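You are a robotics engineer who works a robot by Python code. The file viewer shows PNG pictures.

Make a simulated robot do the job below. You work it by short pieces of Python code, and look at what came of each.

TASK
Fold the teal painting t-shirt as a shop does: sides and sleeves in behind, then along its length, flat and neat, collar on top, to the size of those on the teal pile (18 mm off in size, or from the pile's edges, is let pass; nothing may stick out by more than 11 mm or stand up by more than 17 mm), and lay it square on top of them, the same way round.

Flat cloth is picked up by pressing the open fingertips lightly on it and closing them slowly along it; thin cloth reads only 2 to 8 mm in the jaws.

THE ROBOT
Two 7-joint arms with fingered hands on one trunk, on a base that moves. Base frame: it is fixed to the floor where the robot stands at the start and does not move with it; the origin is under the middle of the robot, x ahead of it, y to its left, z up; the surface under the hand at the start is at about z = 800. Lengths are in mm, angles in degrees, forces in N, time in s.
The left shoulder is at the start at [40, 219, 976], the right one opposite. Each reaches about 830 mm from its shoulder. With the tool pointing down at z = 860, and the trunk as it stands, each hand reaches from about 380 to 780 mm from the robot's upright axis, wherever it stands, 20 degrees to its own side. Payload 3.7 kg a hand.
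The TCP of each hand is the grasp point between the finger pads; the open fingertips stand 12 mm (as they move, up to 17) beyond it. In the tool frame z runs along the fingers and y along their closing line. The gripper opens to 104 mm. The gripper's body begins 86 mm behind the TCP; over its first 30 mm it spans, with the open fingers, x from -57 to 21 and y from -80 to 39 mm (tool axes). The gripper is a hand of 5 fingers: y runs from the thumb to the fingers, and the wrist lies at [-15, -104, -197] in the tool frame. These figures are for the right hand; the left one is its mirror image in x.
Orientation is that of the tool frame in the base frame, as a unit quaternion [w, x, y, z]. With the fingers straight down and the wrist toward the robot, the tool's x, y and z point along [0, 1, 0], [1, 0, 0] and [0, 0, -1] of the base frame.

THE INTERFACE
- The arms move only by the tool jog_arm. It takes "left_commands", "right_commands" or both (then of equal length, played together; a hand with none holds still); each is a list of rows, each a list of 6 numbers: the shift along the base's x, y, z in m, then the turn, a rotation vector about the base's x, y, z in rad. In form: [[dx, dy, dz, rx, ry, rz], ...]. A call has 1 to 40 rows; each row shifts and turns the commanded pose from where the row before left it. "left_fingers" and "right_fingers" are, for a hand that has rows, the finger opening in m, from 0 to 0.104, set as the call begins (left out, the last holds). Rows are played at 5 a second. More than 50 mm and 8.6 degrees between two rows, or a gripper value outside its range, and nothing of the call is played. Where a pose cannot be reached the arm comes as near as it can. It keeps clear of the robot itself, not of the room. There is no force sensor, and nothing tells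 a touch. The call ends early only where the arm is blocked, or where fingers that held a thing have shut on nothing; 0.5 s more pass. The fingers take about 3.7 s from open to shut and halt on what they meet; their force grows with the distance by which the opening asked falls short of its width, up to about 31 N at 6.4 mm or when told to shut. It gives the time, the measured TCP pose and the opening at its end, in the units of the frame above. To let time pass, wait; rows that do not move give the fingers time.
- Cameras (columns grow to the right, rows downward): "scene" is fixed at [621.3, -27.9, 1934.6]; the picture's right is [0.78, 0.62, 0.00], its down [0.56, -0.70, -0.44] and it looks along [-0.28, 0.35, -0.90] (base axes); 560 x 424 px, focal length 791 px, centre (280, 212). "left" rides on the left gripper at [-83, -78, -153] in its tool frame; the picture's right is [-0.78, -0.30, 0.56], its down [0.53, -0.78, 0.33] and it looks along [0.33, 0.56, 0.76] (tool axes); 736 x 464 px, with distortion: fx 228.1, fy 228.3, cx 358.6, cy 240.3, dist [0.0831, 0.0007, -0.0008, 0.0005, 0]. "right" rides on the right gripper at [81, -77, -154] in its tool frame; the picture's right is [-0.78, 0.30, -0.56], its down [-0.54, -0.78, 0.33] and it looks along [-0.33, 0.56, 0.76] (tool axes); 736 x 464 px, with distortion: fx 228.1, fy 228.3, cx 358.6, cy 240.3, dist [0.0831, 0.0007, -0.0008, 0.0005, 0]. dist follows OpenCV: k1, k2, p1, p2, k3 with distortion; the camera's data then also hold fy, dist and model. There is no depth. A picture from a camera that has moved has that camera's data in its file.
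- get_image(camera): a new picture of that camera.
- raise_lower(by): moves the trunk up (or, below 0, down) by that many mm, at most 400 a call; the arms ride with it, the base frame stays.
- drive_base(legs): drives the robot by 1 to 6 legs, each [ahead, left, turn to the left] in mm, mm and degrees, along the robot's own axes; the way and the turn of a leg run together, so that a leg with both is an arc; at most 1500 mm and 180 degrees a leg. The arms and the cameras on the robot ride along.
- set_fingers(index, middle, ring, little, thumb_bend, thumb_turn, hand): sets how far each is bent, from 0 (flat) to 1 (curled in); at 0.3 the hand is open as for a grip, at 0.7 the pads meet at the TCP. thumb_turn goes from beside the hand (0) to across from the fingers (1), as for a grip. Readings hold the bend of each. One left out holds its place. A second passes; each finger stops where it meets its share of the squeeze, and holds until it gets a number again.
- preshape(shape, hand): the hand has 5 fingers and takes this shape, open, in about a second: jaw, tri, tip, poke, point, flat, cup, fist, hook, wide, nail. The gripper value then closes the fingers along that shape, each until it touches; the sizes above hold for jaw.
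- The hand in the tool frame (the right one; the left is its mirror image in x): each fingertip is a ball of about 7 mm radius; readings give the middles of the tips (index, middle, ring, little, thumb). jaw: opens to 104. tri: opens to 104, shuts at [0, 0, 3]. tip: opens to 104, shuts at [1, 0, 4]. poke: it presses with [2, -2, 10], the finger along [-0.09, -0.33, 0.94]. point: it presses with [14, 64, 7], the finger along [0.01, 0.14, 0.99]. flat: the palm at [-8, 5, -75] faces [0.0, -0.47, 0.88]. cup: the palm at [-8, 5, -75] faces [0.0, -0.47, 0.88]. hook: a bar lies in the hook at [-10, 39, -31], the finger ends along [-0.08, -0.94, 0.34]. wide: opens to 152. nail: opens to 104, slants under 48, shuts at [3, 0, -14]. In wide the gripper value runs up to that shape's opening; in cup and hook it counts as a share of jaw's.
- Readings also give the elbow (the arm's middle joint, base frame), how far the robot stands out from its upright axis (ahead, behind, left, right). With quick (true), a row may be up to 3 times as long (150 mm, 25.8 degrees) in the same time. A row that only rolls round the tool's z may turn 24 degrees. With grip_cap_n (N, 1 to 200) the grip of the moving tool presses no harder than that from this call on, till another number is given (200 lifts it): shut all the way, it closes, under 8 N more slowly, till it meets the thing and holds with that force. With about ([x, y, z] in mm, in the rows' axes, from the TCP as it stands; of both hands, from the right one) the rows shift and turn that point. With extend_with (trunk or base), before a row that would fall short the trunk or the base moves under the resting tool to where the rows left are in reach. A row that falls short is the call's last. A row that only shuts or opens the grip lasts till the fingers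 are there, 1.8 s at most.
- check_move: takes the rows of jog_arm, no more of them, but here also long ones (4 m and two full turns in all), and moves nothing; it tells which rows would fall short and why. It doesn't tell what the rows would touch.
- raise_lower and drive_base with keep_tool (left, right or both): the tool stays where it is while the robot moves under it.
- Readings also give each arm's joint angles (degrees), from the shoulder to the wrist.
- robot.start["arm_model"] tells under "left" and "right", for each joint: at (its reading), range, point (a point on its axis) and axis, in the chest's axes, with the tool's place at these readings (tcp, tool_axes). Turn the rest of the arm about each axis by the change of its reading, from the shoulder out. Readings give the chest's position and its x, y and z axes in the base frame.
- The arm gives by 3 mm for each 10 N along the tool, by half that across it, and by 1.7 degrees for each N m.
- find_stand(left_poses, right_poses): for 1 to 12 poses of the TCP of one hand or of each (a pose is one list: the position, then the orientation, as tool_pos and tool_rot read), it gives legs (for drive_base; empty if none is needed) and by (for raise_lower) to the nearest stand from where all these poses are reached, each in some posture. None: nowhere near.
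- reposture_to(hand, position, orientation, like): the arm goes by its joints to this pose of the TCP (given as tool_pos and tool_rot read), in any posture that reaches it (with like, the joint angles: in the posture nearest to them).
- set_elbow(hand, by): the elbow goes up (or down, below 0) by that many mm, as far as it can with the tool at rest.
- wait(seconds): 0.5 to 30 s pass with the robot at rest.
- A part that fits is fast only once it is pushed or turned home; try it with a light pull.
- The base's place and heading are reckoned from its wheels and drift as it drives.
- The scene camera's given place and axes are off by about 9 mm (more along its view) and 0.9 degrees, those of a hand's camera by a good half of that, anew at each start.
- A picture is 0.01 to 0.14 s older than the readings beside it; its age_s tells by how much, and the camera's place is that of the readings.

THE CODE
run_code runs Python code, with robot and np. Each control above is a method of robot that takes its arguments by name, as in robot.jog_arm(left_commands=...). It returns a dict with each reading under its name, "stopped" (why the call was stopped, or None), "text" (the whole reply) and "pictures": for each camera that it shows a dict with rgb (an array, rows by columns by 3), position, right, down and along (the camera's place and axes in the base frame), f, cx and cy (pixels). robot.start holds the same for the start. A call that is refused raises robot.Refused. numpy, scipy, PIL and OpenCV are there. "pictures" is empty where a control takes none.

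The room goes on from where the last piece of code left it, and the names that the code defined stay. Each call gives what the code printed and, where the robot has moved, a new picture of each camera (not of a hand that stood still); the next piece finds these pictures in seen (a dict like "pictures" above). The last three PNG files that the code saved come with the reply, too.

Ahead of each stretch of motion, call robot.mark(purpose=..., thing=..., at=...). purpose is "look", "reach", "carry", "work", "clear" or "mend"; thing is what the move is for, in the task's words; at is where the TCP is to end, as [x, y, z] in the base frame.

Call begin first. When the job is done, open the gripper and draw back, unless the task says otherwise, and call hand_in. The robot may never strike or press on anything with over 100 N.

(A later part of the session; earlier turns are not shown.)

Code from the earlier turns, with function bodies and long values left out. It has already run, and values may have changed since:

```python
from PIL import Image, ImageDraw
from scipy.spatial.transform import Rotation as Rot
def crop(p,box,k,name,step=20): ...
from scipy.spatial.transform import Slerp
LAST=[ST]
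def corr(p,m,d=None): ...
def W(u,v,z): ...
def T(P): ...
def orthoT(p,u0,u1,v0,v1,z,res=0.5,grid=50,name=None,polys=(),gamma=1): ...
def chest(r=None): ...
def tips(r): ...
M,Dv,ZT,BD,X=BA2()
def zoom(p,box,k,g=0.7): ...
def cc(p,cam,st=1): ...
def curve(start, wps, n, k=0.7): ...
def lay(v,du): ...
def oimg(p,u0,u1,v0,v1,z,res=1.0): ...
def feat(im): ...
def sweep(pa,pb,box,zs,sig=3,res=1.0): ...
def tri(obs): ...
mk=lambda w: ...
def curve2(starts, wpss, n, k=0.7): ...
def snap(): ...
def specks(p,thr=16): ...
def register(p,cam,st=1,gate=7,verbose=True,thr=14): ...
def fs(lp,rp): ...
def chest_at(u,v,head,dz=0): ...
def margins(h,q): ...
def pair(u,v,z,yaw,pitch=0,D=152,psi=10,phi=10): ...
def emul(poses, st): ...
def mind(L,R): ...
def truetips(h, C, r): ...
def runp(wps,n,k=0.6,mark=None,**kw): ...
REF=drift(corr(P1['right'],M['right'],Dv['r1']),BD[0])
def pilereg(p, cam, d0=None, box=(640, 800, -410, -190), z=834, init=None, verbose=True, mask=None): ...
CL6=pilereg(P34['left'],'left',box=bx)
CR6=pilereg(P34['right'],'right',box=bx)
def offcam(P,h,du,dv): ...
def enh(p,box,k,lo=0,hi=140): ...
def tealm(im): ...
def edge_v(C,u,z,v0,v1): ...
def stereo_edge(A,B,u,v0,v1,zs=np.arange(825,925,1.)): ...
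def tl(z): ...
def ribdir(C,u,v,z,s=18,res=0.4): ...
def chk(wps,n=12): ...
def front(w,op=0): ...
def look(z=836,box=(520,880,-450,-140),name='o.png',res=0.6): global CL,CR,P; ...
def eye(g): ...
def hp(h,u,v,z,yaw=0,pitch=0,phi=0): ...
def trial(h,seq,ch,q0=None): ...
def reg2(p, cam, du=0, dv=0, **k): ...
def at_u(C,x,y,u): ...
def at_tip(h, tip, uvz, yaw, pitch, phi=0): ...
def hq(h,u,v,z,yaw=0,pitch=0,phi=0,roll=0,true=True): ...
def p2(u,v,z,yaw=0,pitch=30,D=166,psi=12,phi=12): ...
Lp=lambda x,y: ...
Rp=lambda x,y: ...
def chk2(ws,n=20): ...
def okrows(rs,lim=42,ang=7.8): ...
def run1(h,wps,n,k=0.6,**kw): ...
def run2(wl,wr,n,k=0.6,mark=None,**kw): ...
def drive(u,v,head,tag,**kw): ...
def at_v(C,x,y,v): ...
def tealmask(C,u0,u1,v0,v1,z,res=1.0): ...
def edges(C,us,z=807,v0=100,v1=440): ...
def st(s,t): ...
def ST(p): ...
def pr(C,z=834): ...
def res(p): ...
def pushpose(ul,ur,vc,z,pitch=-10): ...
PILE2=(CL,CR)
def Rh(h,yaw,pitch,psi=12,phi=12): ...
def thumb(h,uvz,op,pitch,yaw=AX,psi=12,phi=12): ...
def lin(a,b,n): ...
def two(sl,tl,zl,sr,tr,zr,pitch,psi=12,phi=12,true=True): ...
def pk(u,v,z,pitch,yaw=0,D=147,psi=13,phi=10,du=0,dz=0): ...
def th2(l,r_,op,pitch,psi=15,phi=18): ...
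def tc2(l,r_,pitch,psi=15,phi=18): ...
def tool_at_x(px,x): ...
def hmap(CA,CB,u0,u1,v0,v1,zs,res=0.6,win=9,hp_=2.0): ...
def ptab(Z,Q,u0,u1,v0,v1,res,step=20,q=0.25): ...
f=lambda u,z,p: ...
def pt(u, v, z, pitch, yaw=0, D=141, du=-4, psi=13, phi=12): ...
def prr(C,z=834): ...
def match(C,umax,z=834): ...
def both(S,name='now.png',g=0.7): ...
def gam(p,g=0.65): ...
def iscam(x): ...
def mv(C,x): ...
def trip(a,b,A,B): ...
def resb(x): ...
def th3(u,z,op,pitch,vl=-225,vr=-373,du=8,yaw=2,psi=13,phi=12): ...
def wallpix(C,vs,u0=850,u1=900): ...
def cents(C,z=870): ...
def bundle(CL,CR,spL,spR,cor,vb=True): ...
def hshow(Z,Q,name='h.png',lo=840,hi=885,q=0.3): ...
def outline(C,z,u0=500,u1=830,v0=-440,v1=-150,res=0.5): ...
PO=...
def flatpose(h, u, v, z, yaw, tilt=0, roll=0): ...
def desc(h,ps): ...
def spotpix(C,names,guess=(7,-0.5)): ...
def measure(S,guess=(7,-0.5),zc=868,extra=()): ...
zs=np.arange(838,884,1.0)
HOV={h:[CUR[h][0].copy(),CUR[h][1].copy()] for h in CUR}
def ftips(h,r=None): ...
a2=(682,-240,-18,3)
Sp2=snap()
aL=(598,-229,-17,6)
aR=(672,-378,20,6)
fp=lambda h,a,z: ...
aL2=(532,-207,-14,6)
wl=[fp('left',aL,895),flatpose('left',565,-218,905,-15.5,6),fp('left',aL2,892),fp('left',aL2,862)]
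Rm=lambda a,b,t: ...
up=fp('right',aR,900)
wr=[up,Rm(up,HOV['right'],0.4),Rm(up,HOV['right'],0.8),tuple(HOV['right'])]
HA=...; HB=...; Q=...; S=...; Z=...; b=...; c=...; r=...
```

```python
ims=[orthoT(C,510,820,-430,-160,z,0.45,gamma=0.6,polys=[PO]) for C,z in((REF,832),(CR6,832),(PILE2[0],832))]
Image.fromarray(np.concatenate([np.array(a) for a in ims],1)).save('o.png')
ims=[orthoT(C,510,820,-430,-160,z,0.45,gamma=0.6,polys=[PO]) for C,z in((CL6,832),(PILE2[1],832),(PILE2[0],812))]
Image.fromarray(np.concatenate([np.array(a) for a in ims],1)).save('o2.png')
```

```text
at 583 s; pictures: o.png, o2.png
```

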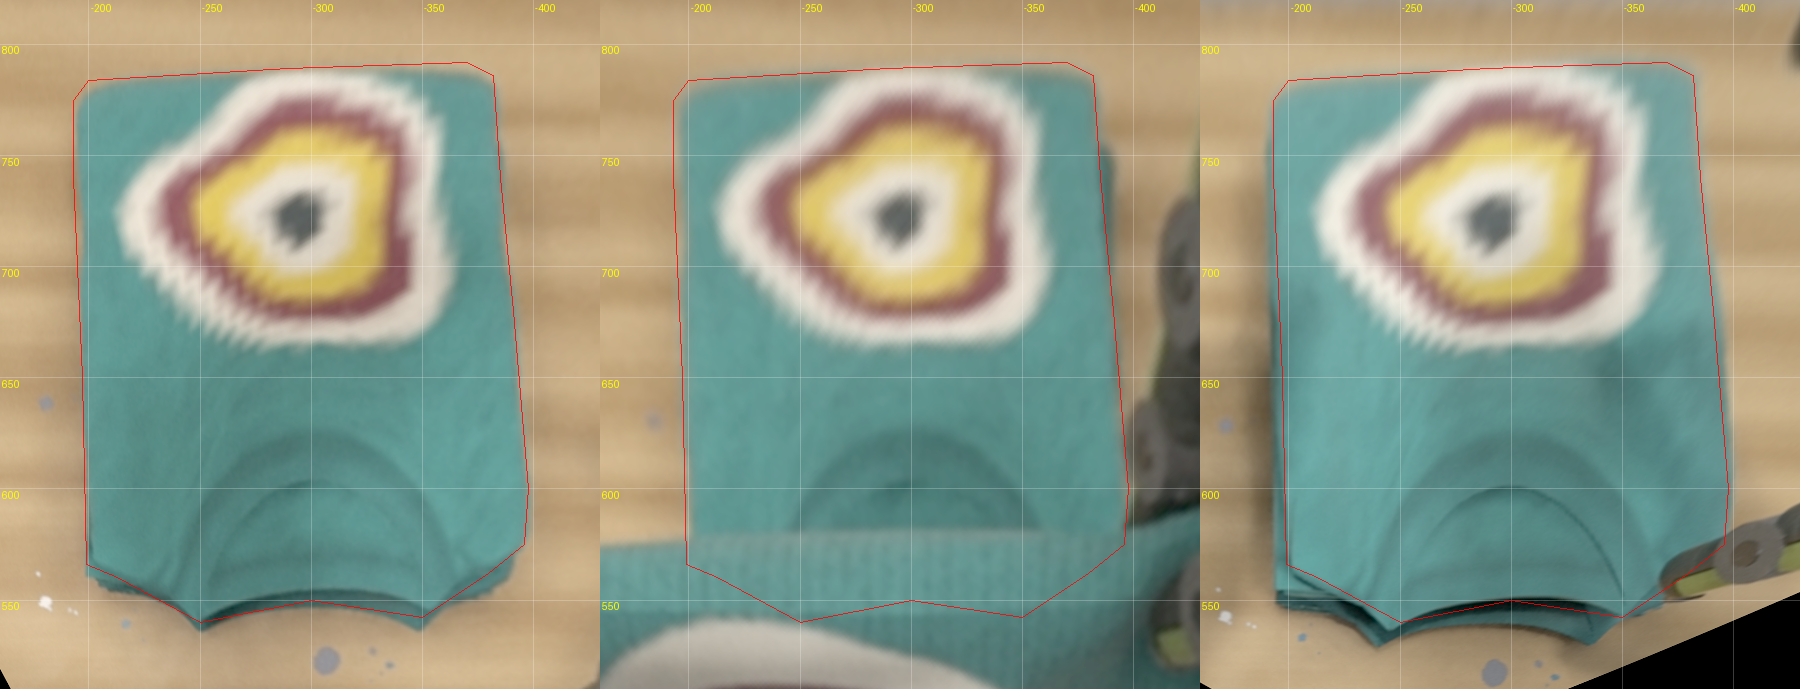

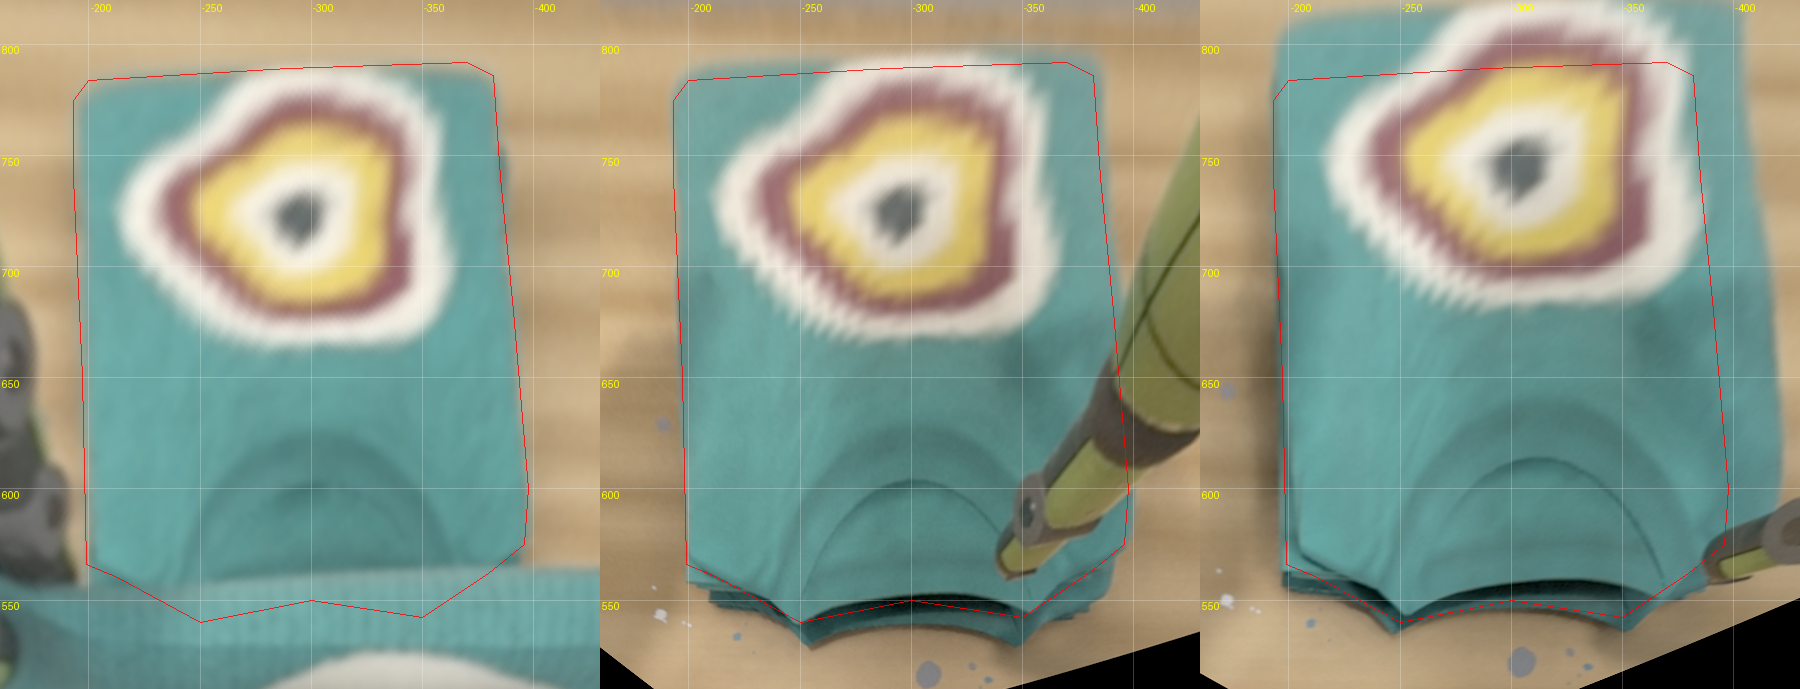

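```python
Rs=pair(0,0,0,0,0,D=0,psi=-6,phi=9)[0][1]
IDX=np.array([-5.9,35,4.1]); TB=np.array([0.5,-35.5,2.5])
def sq(v,z,u=772): return (W(u,v,z)-Rs@IDX,Rs)
p_=sq(-166,841); print('tcp',T(p_[0]).round(),'thumb',T(p_[0]+Rs@TB).round(1),'cam',T(p_[0]+Rs@np.array([-83,-78,-153])).round())
wp=[sq(-168,905),sq(-165,870),sq(-166,841)]
trial('left',wp,chest())
robot.mark(purpose='reach',thing='folded teal t-shirt: its far left edge',at=wp[-1][0].round().tolist())
r=robot.preshape(shape='jaw',hand='left'); LAST[0]=r; tips(r)
r=run1('left',wp,12,mark=('reach','folded teal t-shirt: its far left edge'),f=55,tag='sq0'); ftips('left')
S=snap(); SQ0=S
CL,CR=corr(S['left'],M['left']),corr(S['right'],M['right'])
b=orthoT(CL,600,830,-300,-120,850,0.35,gamma=0.7); c=orthoT(CR,600,830,-300,-120,850,0.35,gamma=0.7)
Image.fromarray(np.concatenate([np.array(b),np.array(c)],1)).save('o.png')
```

```text
tcp [ 737. -163.  844.] thumb [ 701.2 -166.8  841.6] cam [ 665. -229. 1008.]
left  err 0.0 q [ 103.   18. -112.   64.   78.  -55.   71.] min margin 35.0 elbow [ 425.   76. 1147.] wrist [ 628. -131. 1101.]
left  err 0.0 q [ 100.   18. -114.   64.   75.  -52.   74.] min margin 33.0 elbow [ 428.   77. 1131.] wrist [ 628. -128. 1066.]
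left  err 0.0 q [  97.   18. -115.   63.   73.  -49.   76.] min margin 32.0 elbow [ 430.   73. 1116.] wrist [ 628. -129. 1037.]
left tcp [ 679.4 -216.1  923.8] bend [0.29, 0.29, 0.29, 0.24, 0.32, 0.87] 
   tool [[-6.5, 60.9, 1.3], [11.2, 59.7, 4.3], [27.8, 61.5, -0.2], [45.5, 61.1, -22.4], [-8.3, -52.9, 4.5]] 
   lowest z [912.8 906.  906.5 924.1 918. ]
right tcp [ 679.9 -376.2  924.3] bend [0.01, 0.01, 0.0, 0.03, 0.7, 0.0] 
   tool [[11.7, 95.8, -23.9], [-11.0, 103.2, -16.1], [-32.1, 97.3, -23.6], [-54.4, 73.2, -33.2], [40.3, 55.8, -46.4]] 
   lowest z [936.6 923.5 926.6 932.7 967.5]
t 586.9 stopped None base [84.6, -157.1, 6.7] chest [88.9, -157.8, 1084.8]
  left [754.2, 18.8, 843.1] [0.064, 0.572, 0.816, -0.045] w 54.3 j [97.0, 17.2, -114.2, 63.2, 72.3, -49.6, 75.6] elb [396.1, 174.9, 1115.0]
  right [750.6, -200.4, 924.3] [-0.112, 0.524, 0.844, 0.029] w 96.1 j [86.7, 26.3, -74.9, 60.1, 83.9, -65.1, 16.4] elb [455.0, -460.1, 1073.9]
   err left [ 0.1 -1.  -1. ]   err right [ 0.1 -1.  -0.7]
left tcp [ 736.3 -164.2  843.1] bend [0.49, 0.49, 0.49, 0.49, 0.5, 1.0] 
   tool [[-5.2, 33.8, 4.1], [10.8, 35.4, 4.3], [26.6, 35.4, -0.6], [42.7, 37.7, -11.8], [0.2, -35.7, 2.9]] 
   lowest z [832.9 830.2 832.5 841.1 833.2]
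right tcp [ 679.8 -376.   924.3] bend [0.01, 0.01, 0.0, 0.04, 0.7, 0.0] 
   tool [[11.7, 95.8, -23.9], [-11.0, 103.2, -16.1], [-32.1, 97.3, -23.6], [-53.7, 73.0, -31.8], [40.3, 55.8, -46.4]] 
   lowest z [936.6 923.5 926.6 931.5 967.5]
left tips [[771.0, -166.0, 840.0], [771.0, -151.0, 837.0], [769.0, -134.0, 840.0], [769.0, -117.0, 848.0], [701.0, -168.0, 840.0]] bend [0.49, 0.49, 0.49, 0.49, 0.5, 1.0]
at 587 s; pictures: scene, left, o.png
```

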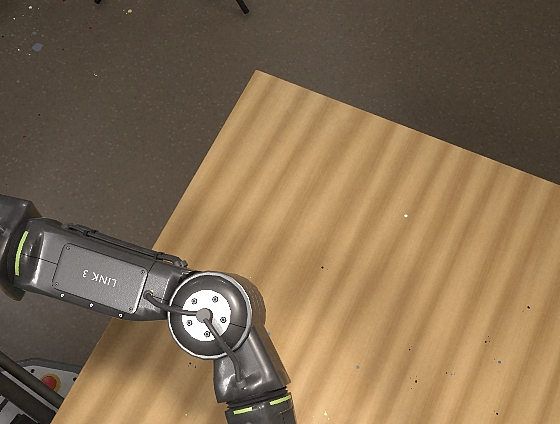

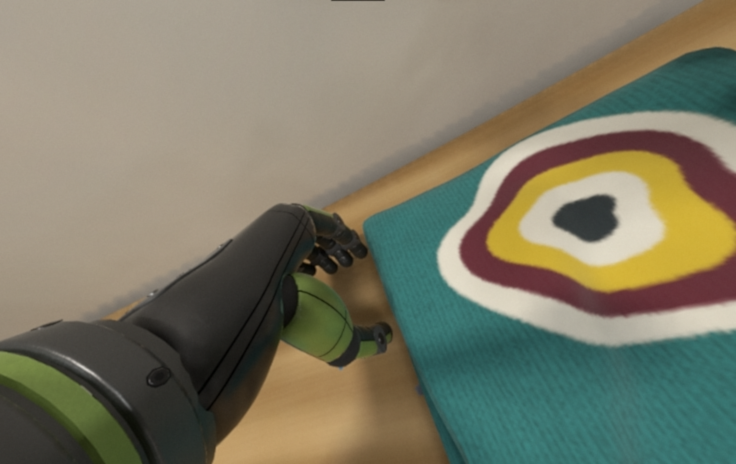

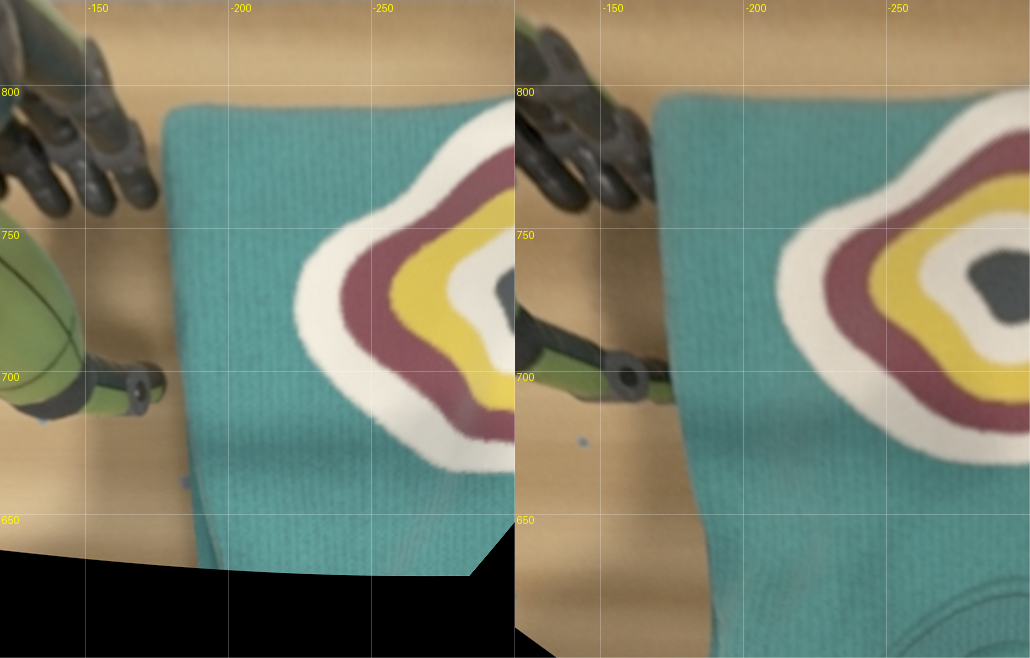

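```python
r=run1('left',[sq(-182,842)],6,mark=('work','folded teal t-shirt: square its left edge'),tag='sq1'); ftips('left')
S=snap(); SQ1=S
CR0=corr(SQ0['right'],M['right']); CR=corr(S['right'],M['right']); CL=corr(S['left'],M['left'])
PT=[(u+6,v-0.5) for u,v in PO]
ims=[orthoT(C,520,830,-430,-140,858,0.45,gamma=0.7,polys=[PT]) for C in(CR0,CR,CL)]
Image.fromarray(np.concatenate([np.array(a) for a in ims],1)).save('o.png')
```

```text
t 588.5 stopped None base [84.6, -157.1, 6.7] chest [89.0, -157.8, 1085.7]
  left [758.2, 3.2, 843.7] [0.064, 0.572, 0.816, -0.045] w 54.3 j [97.1, 14.4, -115.0, 61.1, 73.5, -49.6, 76.1] elb [400.8, 160.8, 1115.8]
  right [750.7, -200.3, 924.1] [-0.112, 0.524, 0.844, 0.029] w 96.1 j [86.6, 26.3, -75.0, 60.1, 83.9, -65.0, 16.4] elb [455.0, -460.1, 1073.9]
   err left [ 0.2 -1.1 -1.4]   err right [ 0.2 -0.9 -0.9]
left tcp [ 736.5 -180.3  843.7] bend [0.49, 0.49, 0.49, 0.49, 0.5, 1.0] 
   tool [[-5.2, 33.8, 4.1], [10.8, 35.4, 4.3], [26.6, 35.4, -0.6], [42.7, 37.7, -11.8], [0.2, -35.7, 2.9]] 
   lowest z [833.5 830.8 833.1 841.7 833.8]
right tcp [ 679.9 -376.   924.1] bend [0.01, 0.01, 0.0, 0.02, 0.7, 0.0] 
   tool [[11.7, 95.8, -23.9], [-11.2, 103.8, -16.5], [-32.1, 97.3, -23.6], [-54.9, 73.4, -33.0], [40.3, 55.8, -46.4]] 
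   lowest z [936.4 923.6 926.4 932.2 967.3]
left tips [[771.0, -183.0, 840.0], [771.0, -167.0, 838.0], [769.0, -150.0, 840.0], [769.0, -133.0, 849.0], [701.0, -184.0, 841.0]] bend [0.49, 0.49, 0.49, 0.49, 0.5, 1.0]
at 590 s; pictures: scene, left, o.png
```

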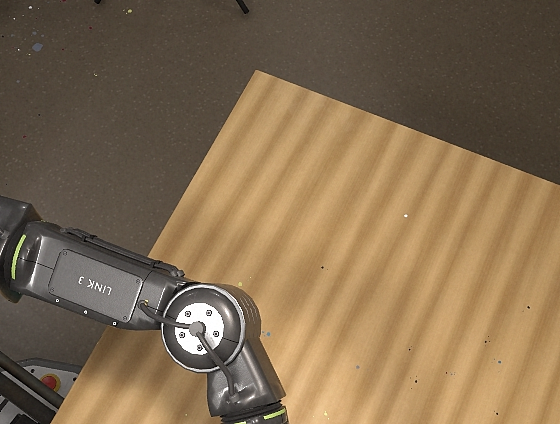

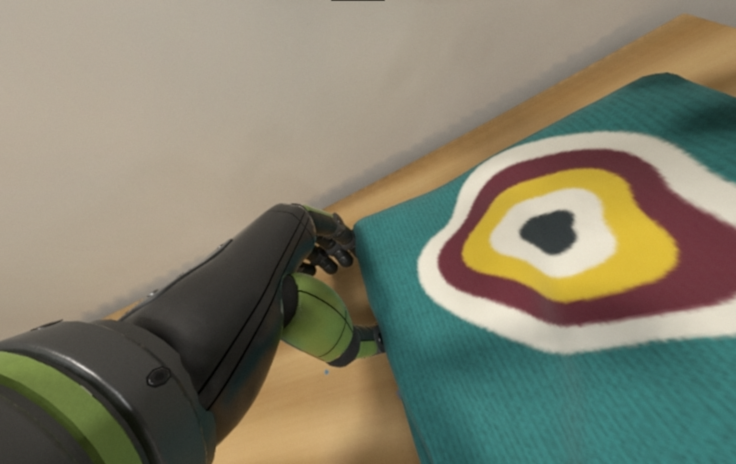

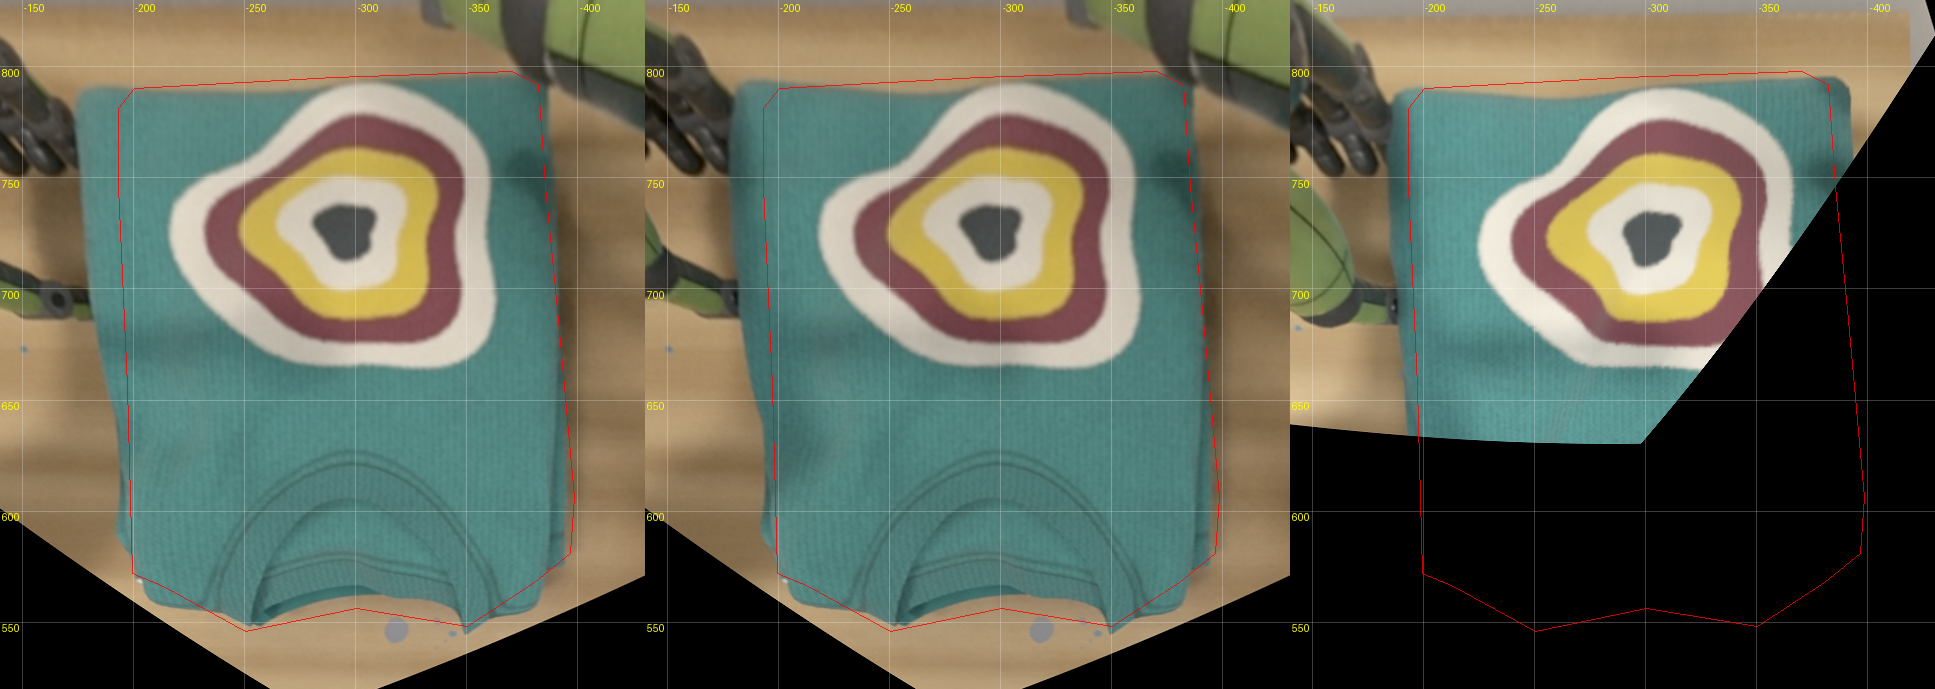

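```python
Rs=pair(0,0,0,0,0,D=0,psi=-4,phi=7)[0][1]
r=run1('left',[sq(-188,842)],4,mark=('work','folded teal t-shirt: square its left edge'),tag='sq2'); ftips('left')
S=snap(); SQ2=S
CR=corr(S['right'],M['right']); CL=corr(S['left'],M['left'])
ims=[orthoT(C,520,830,-430,-140,858,0.45,gamma=0.7,polys=[PT]) for C in(CR0,CR,CL)]
Image.fromarray(np.concatenate([np.array(a) for a in ims],1)).save('o.png')
```

```text
t 592.3 stopped None base [84.6, -157.1, 6.7] chest [88.9, -157.8, 1085.7]
  left [758.6, -2.4, 843.9] [0.05, 0.585, 0.809, -0.037] w 54.0 j [96.9, 12.9, -114.8, 59.5, 74.3, -50.5, 73.0] elb [404.1, 153.0, 1116.0]
  right [750.7, -200.4, 924.2] [-0.112, 0.524, 0.844, 0.029] w 96.1 j [86.6, 26.3, -74.9, 60.1, 83.9, -65.1, 16.4] elb [455.0, -460.1, 1073.9]
   err left [-0.7 -2.  -1.5]   err right [ 0.2 -1.  -0.8]
left tcp [ 735.5 -185.9  843.9] bend [0.49, 0.49, 0.49, 0.49, 0.51, 1.0] 
   tool [[-5.2, 33.8, 4.1], [10.8, 35.4, 4.3], [26.6, 35.4, -0.6], [42.7, 37.7, -11.8], [0.1, -35.0, 3.0]] 
   lowest z [833.4 831.2 834.1 843.3 834. ]
right tcp [ 679.9 -376.1  924.2] bend [0.01, 0.0, 0.0, 0.02, 0.7, 0.0] 
   tool [[11.7, 95.8, -23.9], [-11.2, 103.8, -16.5], [-32.1, 97.3, -23.6], [-54.9, 73.4, -33.0], [40.3, 55.8, -46.4]] 
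   lowest z [936.5 923.7 926.5 932.3 967.4]
left tips [[770.0, -189.0, 840.0], [770.0, -173.0, 838.0], [769.0, -157.0, 841.0], [770.0, -139.0, 850.0], [701.0, -189.0, 841.0]] bend [0.49, 0.49, 0.49, 0.49, 0.51, 1.0]
at 592 s; pictures: scene, left, o.png
```

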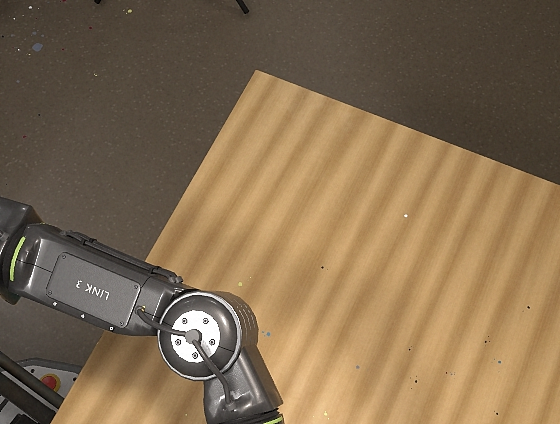

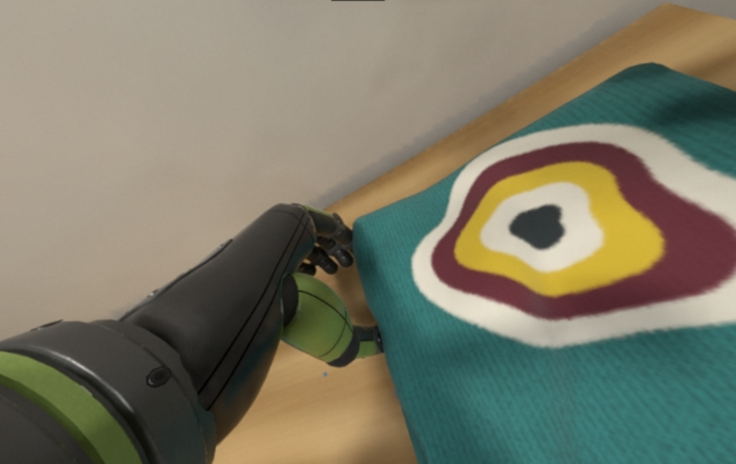

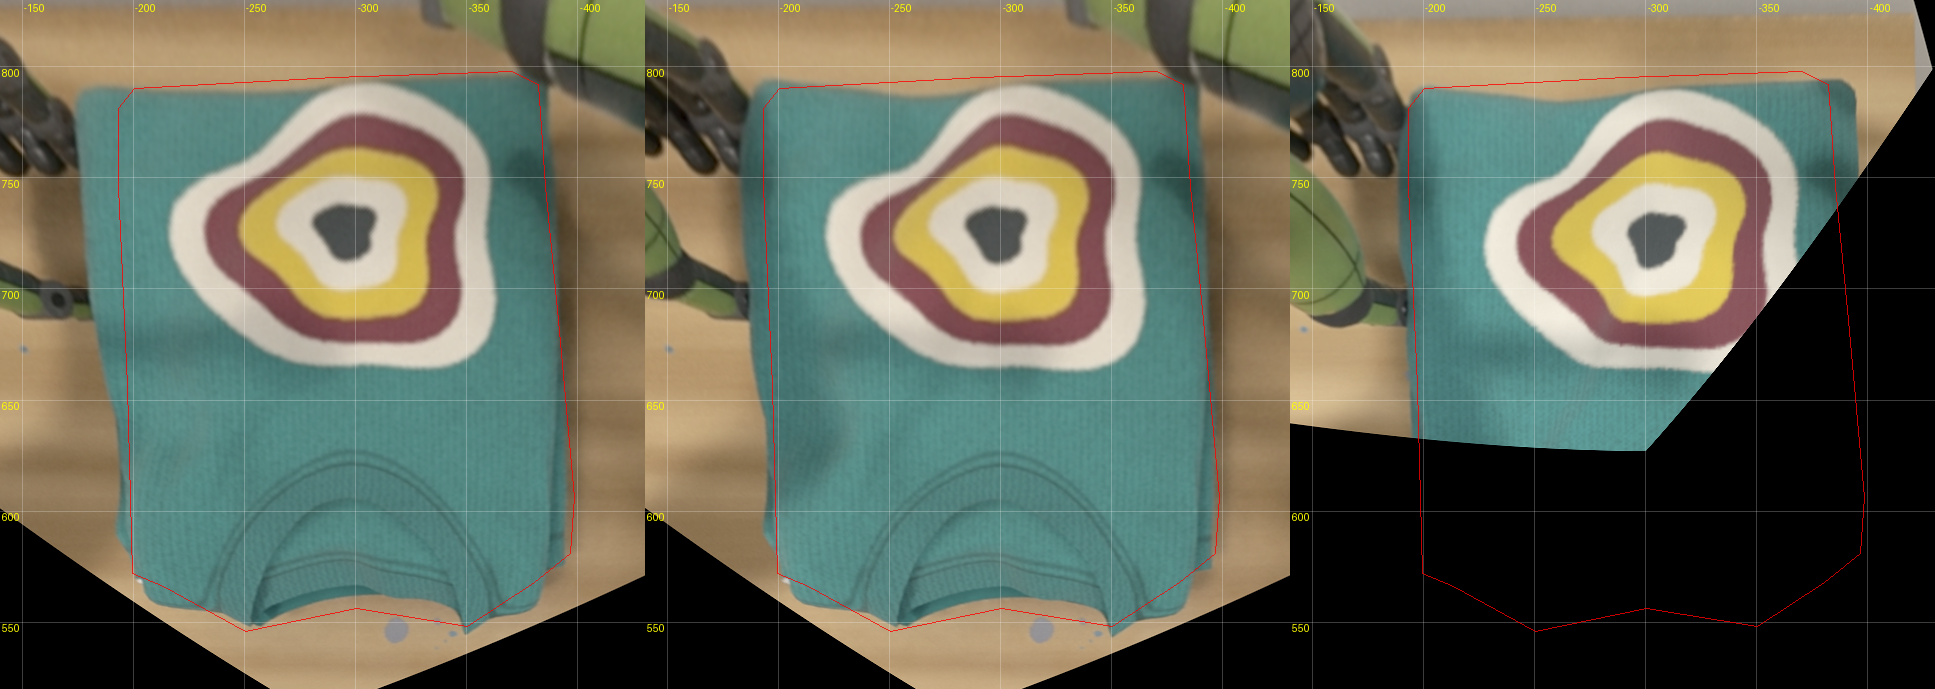

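```python
r=run1('left',[sq(-166,845),sq(-160,880,765),(HOV['left'][0]+W(0,8,8),HOV['left'][1])],14,mark=('clear','folded teal t-shirt'),f=104,tag='squp')
S=snap(); SH5=S; HA,HB=measure(S)
Z,Q=hmap(HA,HB,530,805,-405,-170,zs,win=6); ptab(Z,Q,530,805,-405,-170,0.6,15,0.25); hshow(Z,Q,q=0.2)
b=orthoT(HA,500,830,-440,-150,858,0.45,gamma=0.7,polys=[PO]); c=orthoT(HB,500,830,-440,-150,858,0.45,gamma=0.7,polys=[PO])
Image.fromarray(np.concatenate([np.array(b),np.array(c)],1)).save('o.png')
```

```text
t 595.7 stopped None base [84.6, -157.1, 6.7] chest [88.8, -157.8, 1085.0]
  left [709.2, -38.6, 931.8] [0.056, 0.693, 0.712, -0.103] w 98.4 j [103.8, 21.6, -105.3, 71.9, 88.1, -53.2, 53.5] elb [381.1, 195.9, 1152.0]
  right [750.7, -200.4, 924.2] [-0.112, 0.524, 0.844, 0.029] w 96.1 j [86.7, 26.3, -74.9, 60.0, 83.9, -65.1, 16.4] elb [455.0, -460.1, 1073.9]
   err left [-0.7 -2.3 -1.2]   err right [ 0.2 -1.  -0.8]
left tcp [ 678.8 -209.   931.8] bend [0.3, 0.3, 0.3, 0.31, 0.34, 0.97] 
   tool [[-6.3, 58.8, 2.9], [11.0, 59.2, 3.6], [27.3, 59.7, 0.8], [43.9, 57.9, -20.1], [0.8, -60.0, 0.8]] 
   lowest z [919.3 914.8 913.8 930.6 928. ]
right tcp [ 679.9 -376.1  924.2] bend [0.01, 0.0, 0.0, 0.03, 0.7, 0.0] 
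   tool [[11.7, 95.8, -23.9], [-11.2, 103.8, -16.5], [-32.1, 97.3, -23.6], [-53.8, 72.9, -32.8], [40.3, 55.8, -46.4]] 
   lowest z [936.5 923.7 926.5 932.3 967.4]
['big', 's', 'blue', 'white', 'g', 'low'] ['big', 's', 'blue']
bundle [-4.3 -0.  -0.6] [ 0.07  0.56 -0.2 ] [-6.1  0.5 -3.1] [-0.14  0.36 -0.04  1.5 ] cost 12.1 12 9
eye [ 712.5 -300.2  865.1]
     -180 -195 -210 -225 -240 -255 -270 -285 -300 -315 -330 -345 -360 -375 -390
 795    .  840  838    .  879  847  852  856  856  855  853  854  851    .    .
 780  860  861    .    .  858  856  856  857  859  859  860  860  859    .  861
 765  863  863  861    .  863  858  857  859  862  863  859  862  863  862  861
 750  859  860    .    .  865  861  861  861  862  860  860  861  863  864  858
 735  860  860  867  868  867  865  864  865  865  864  863  863  863  863  860
 720  860  861  867  867  866  865  866  869  867  864  864  864  864  864  848
 705  860  860  865  865  865  866  868  866  862  861  863  863  864  865    .
 690  848  861  864  864  866  870  870  866  861  860  861  862  864  866  860
 675  846  859  863  864  868  871  870  860  859  860  859  860  863  865  861
 660    .    .  863  864  870  870  866  857  858  860  860  859  861  864  849
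 645    .  855  863  863  869  869  864  856  857  858  858  858  860  863  861
 630    .  854    .  863  869  868  857  856  858  858  858  858  859  862  860
 615    .    .    .  868  870  861  857  857  858  858  858  858  859  861  861
 600    .  862  864  872  871  863  859  858  860  860  859  859  859  862  863
 585    .  867  867  872  865  865  862  860  861  861  861  860  861  864    .
 570    .    .    .  872  865  864  857  855  854  856  857  860  860  866  883
 555    .    .    .  861  862    .  847  846  847  849    .  858  860    .    .
 540    .    .    .    .  846  838  838  838  841  843  838  849    .    .    .
at 596 s; pictures: scene, left, h.png, o.png
```

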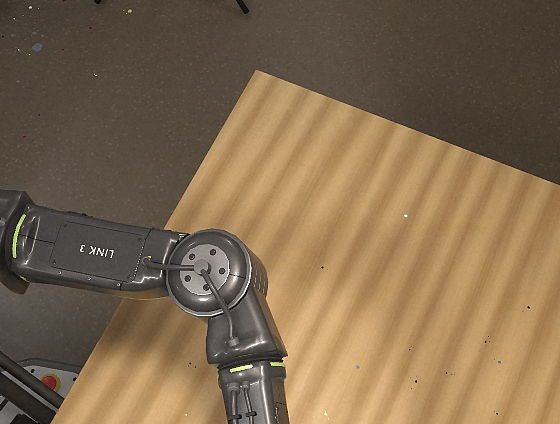

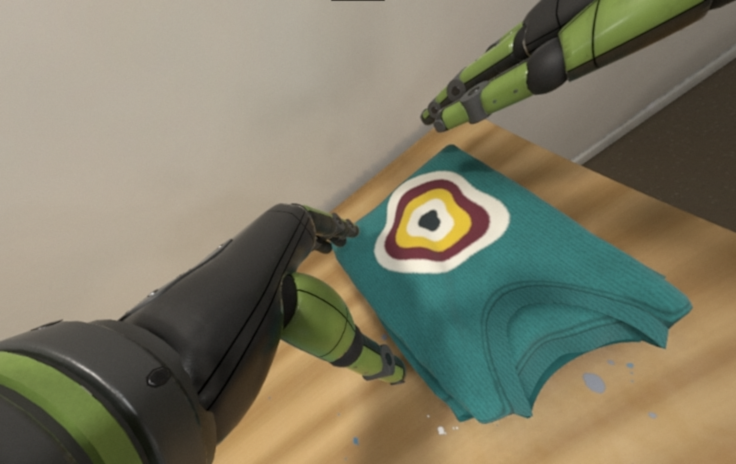

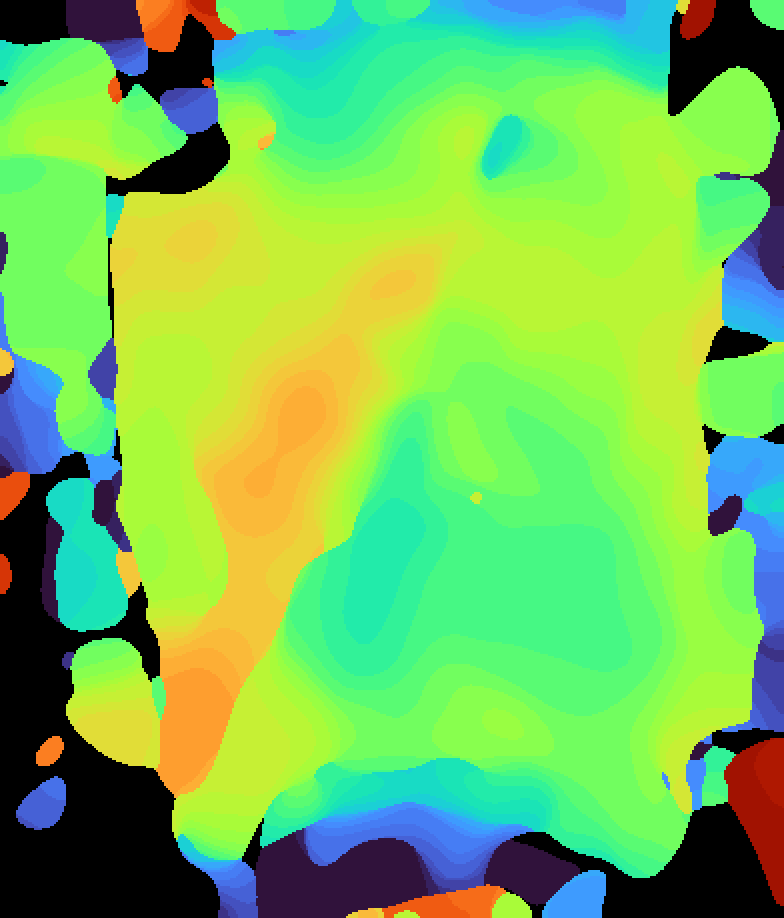

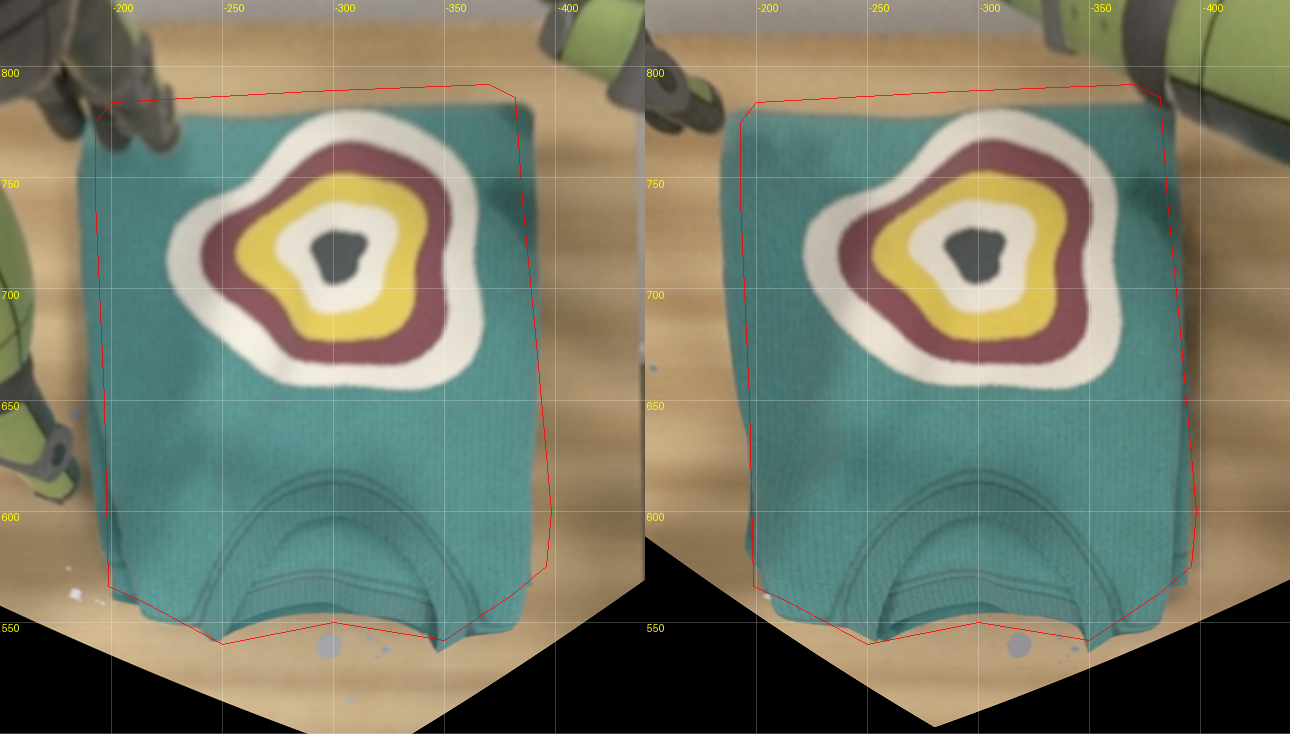

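```python
robot.mark(purpose='clear',thing='folded teal t-shirt on the pile',at=pt(430,-290,965,32,0,170,0)[1][0].round().tolist())
r=robot.preshape(shape='jaw',hand='right'); LAST[0]=r
wv=[pt(600,-292,965,8,0,170,0),pt(430,-290,965,32,0,170,0)]
for i,h in enumerate(('left','right')): trial(h,[w[i] for w in wv],chest())
r=run2([w[0] for w in wv],[w[1] for w in wv],14,mark=('clear','folded teal t-shirt on the pile'),lf=104,rf=104,tag='back')
S=snap(); SEND=S; both(S)
```

```text
left  err 0.0 q [ 109.   32. -104.  104.   63.  -59.   81.] min margin 40.0 elbow [ 400.  150. 1172.] wrist [ 485. -129. 1141.]
left  err 21.8 q [ 104.   21. -102.  142.   31. -102.  114.] min margin 2.0 elbow [ 421.   91. 1156.] wrist [ 267. -148. 1083.]
right  err 0.0 q [ 85.  45. -72.  97.  72. -62.  36.] min margin 47.0 elbow [ 268. -638. 1067.] wrist [ 485. -455. 1141.]
right  err 30.8 q [ 63.  73. -61. 142.  39. -49.  59.] min margin 2.0 elbow [ 121. -708. 1044.] wrist [ 286. -468. 1083.]
left hand would fall short: row 14 (row 14: joint 4 at its end (1 is at the shoulder); short by 12.0 mm and 1.0 degrees; the last pose is in reach with the trunk moved by -100.0 mm; with extend_with the robot looks for a place from which the rows are in reach)
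right hand would fall short: row 13, 14 (row 13: joint 4 at its end (1 is at the shoulder); short by 9.0 mm and 1.0 degrees; the last pose is in reach with the trunk moved by 100.0 mm; with extend_with the robot looks for a place from which the rows are in reach)
left fingertips at the last pose, as now bent (base frame): [[518.0, -104.0, 992.0], [520.0, -87.0, 990.0], [519.0, -71.0, 992.0], [507.0, -53.0, 1008.0], [416.0, -95.0, 932.0]]
right fingertips at the last pose, as now bent (base frame): [[549.0, -231.0, 993.0], [559.0, -244.0, 991.0], [567.0, -260.0, 994.0], [566.0, -281.0, 1008.0], [463.0, -285.0, 932.0]]
at 597 s; pictures: scene, right, now.png
```

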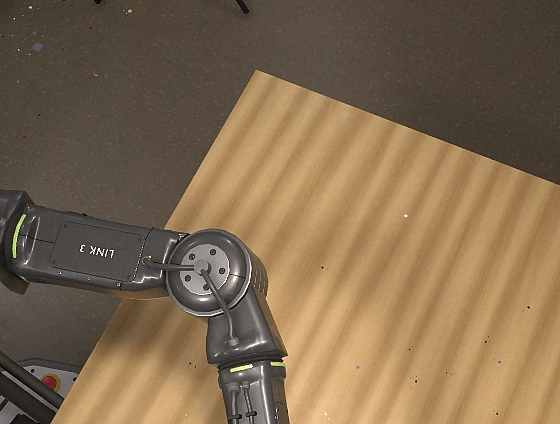

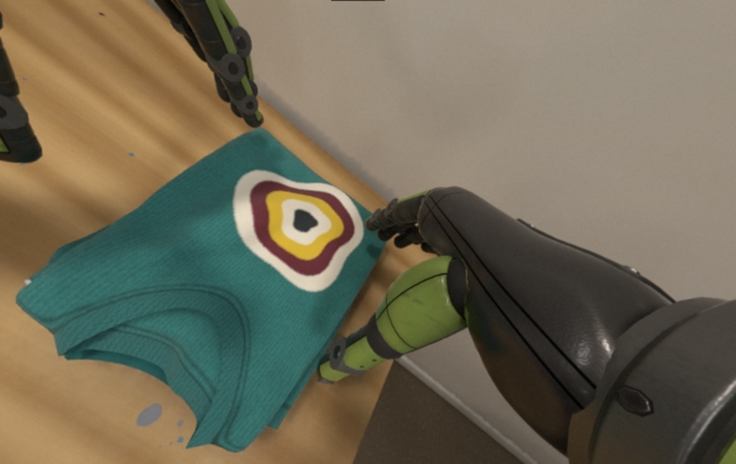

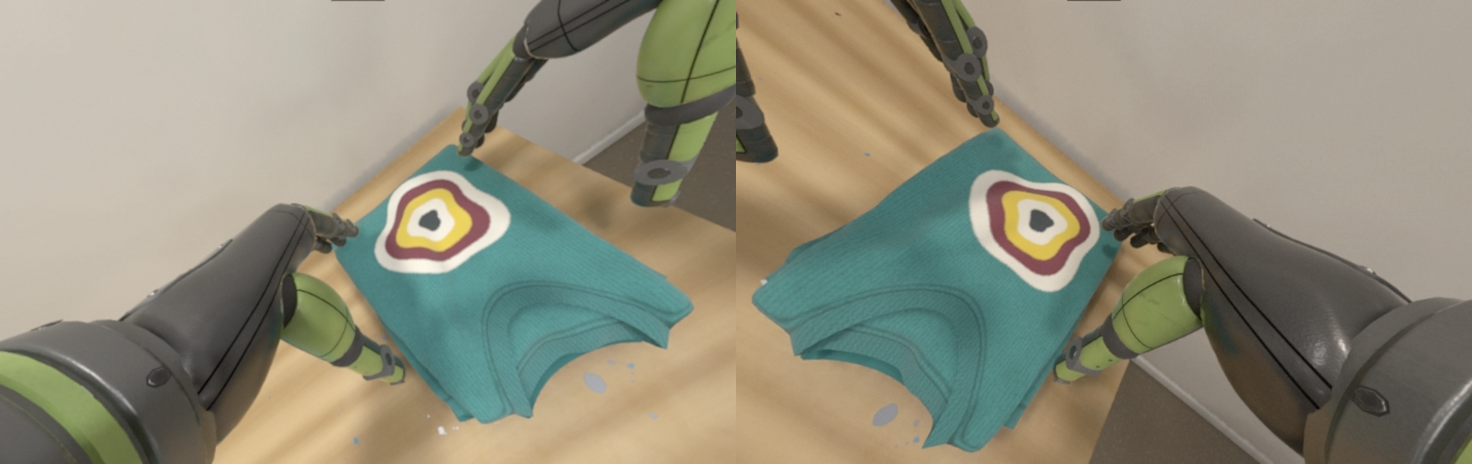

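```python
wv=[pt(620,-292,970,4,0,175,0),pt(500,-290,985,22,0,200,0)]
for i,h in enumerate(('left','right')): trial(h,[w[i] for w in wv],chest())
r=run2([w[0] for w in wv],[w[1] for w in wv],12,mark=('clear','folded teal t-shirt on the pile'),lf=104,rf=104,tag='back')
S=snap(); SEND=S
crop(gam(S['left']),(330,200,630,464),4,'a.png'); crop(gam(S['right']),(100,190,400,454),4,'b.png')
```

```text
left  err 0.0 q [ 111.   30. -105.   96.   73.  -56.   73.] min margin 42.0 elbow [ 400.  141. 1180.] wrist [ 518. -127. 1153.]
left  err 0.0 q [ 112.   36. -102.  134.   43.  -77.  103.] min margin 10.0 elbow [ 386.  174. 1181.] wrist [ 346. -112. 1128.]
right  err 0.0 q [ 87.  40. -73.  88.  77. -64.  31.] min margin 51.0 elbow [ 286. -621. 1078.] wrist [ 518. -457. 1153.]
right  err 0.0 q [ 79.  65. -68. 129.  56. -56.  52.] min margin 15.0 elbow [ 172. -695. 1062.] wrist [ 346. -468. 1128.]
t 600.0 stopped None base [84.6, -157.1, 6.7] chest [87.0, -158.4, 1085.3]
  left [530.8, -66.1, 984.0] [0.172, 0.702, 0.685, 0.09] w 98.4 j [119.2, 33.6, -110.1, 133.2, 43.9, -72.2, 108.3] elb [323.2, 250.9, 1214.1]
  right [579.7, -258.2, 984.2] [0.044, 0.497, 0.845, 0.191] w 101.1 j [83.2, 65.7, -72.9, 128.8, 56.5, -53.5, 52.8] elb [329.0, -634.0, 1074.2]
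   err left [-0.3 -2.7 -1. ]   err right [ 0.2 -0.7 -0.8]
left tcp [ 499.  -192.5  984. ] bend [0.3, 0.3, 0.3, 0.31, 0.34, 0.97] 
   tool [[-6.3, 58.8, 2.9], [11.0, 59.2, 3.6], [27.3, 59.7, 0.8], [43.9, 57.9, -20.1], [0.8, -60.0, 0.8]] 
   lowest z [ 996.5  994.1  995.1 1011.9  954.3]
right tcp [ 500.  -390.8  984.2] bend [0.31, 0.3, 0.3, 0.31, 0.3, 0.97] 
   tool [[6.3, 57.8, 2.1], [-10.8, 59.4, 4.5], [-28.2, 59.5, -0.2], [-43.3, 56.6, -19.2], [0.1, -59.7, 1.9]] 
   lowest z [ 997.2  993.6  995.9 1010.7  953.6]
at 600 s; pictures: scene, right, left, a.png, b.png
```

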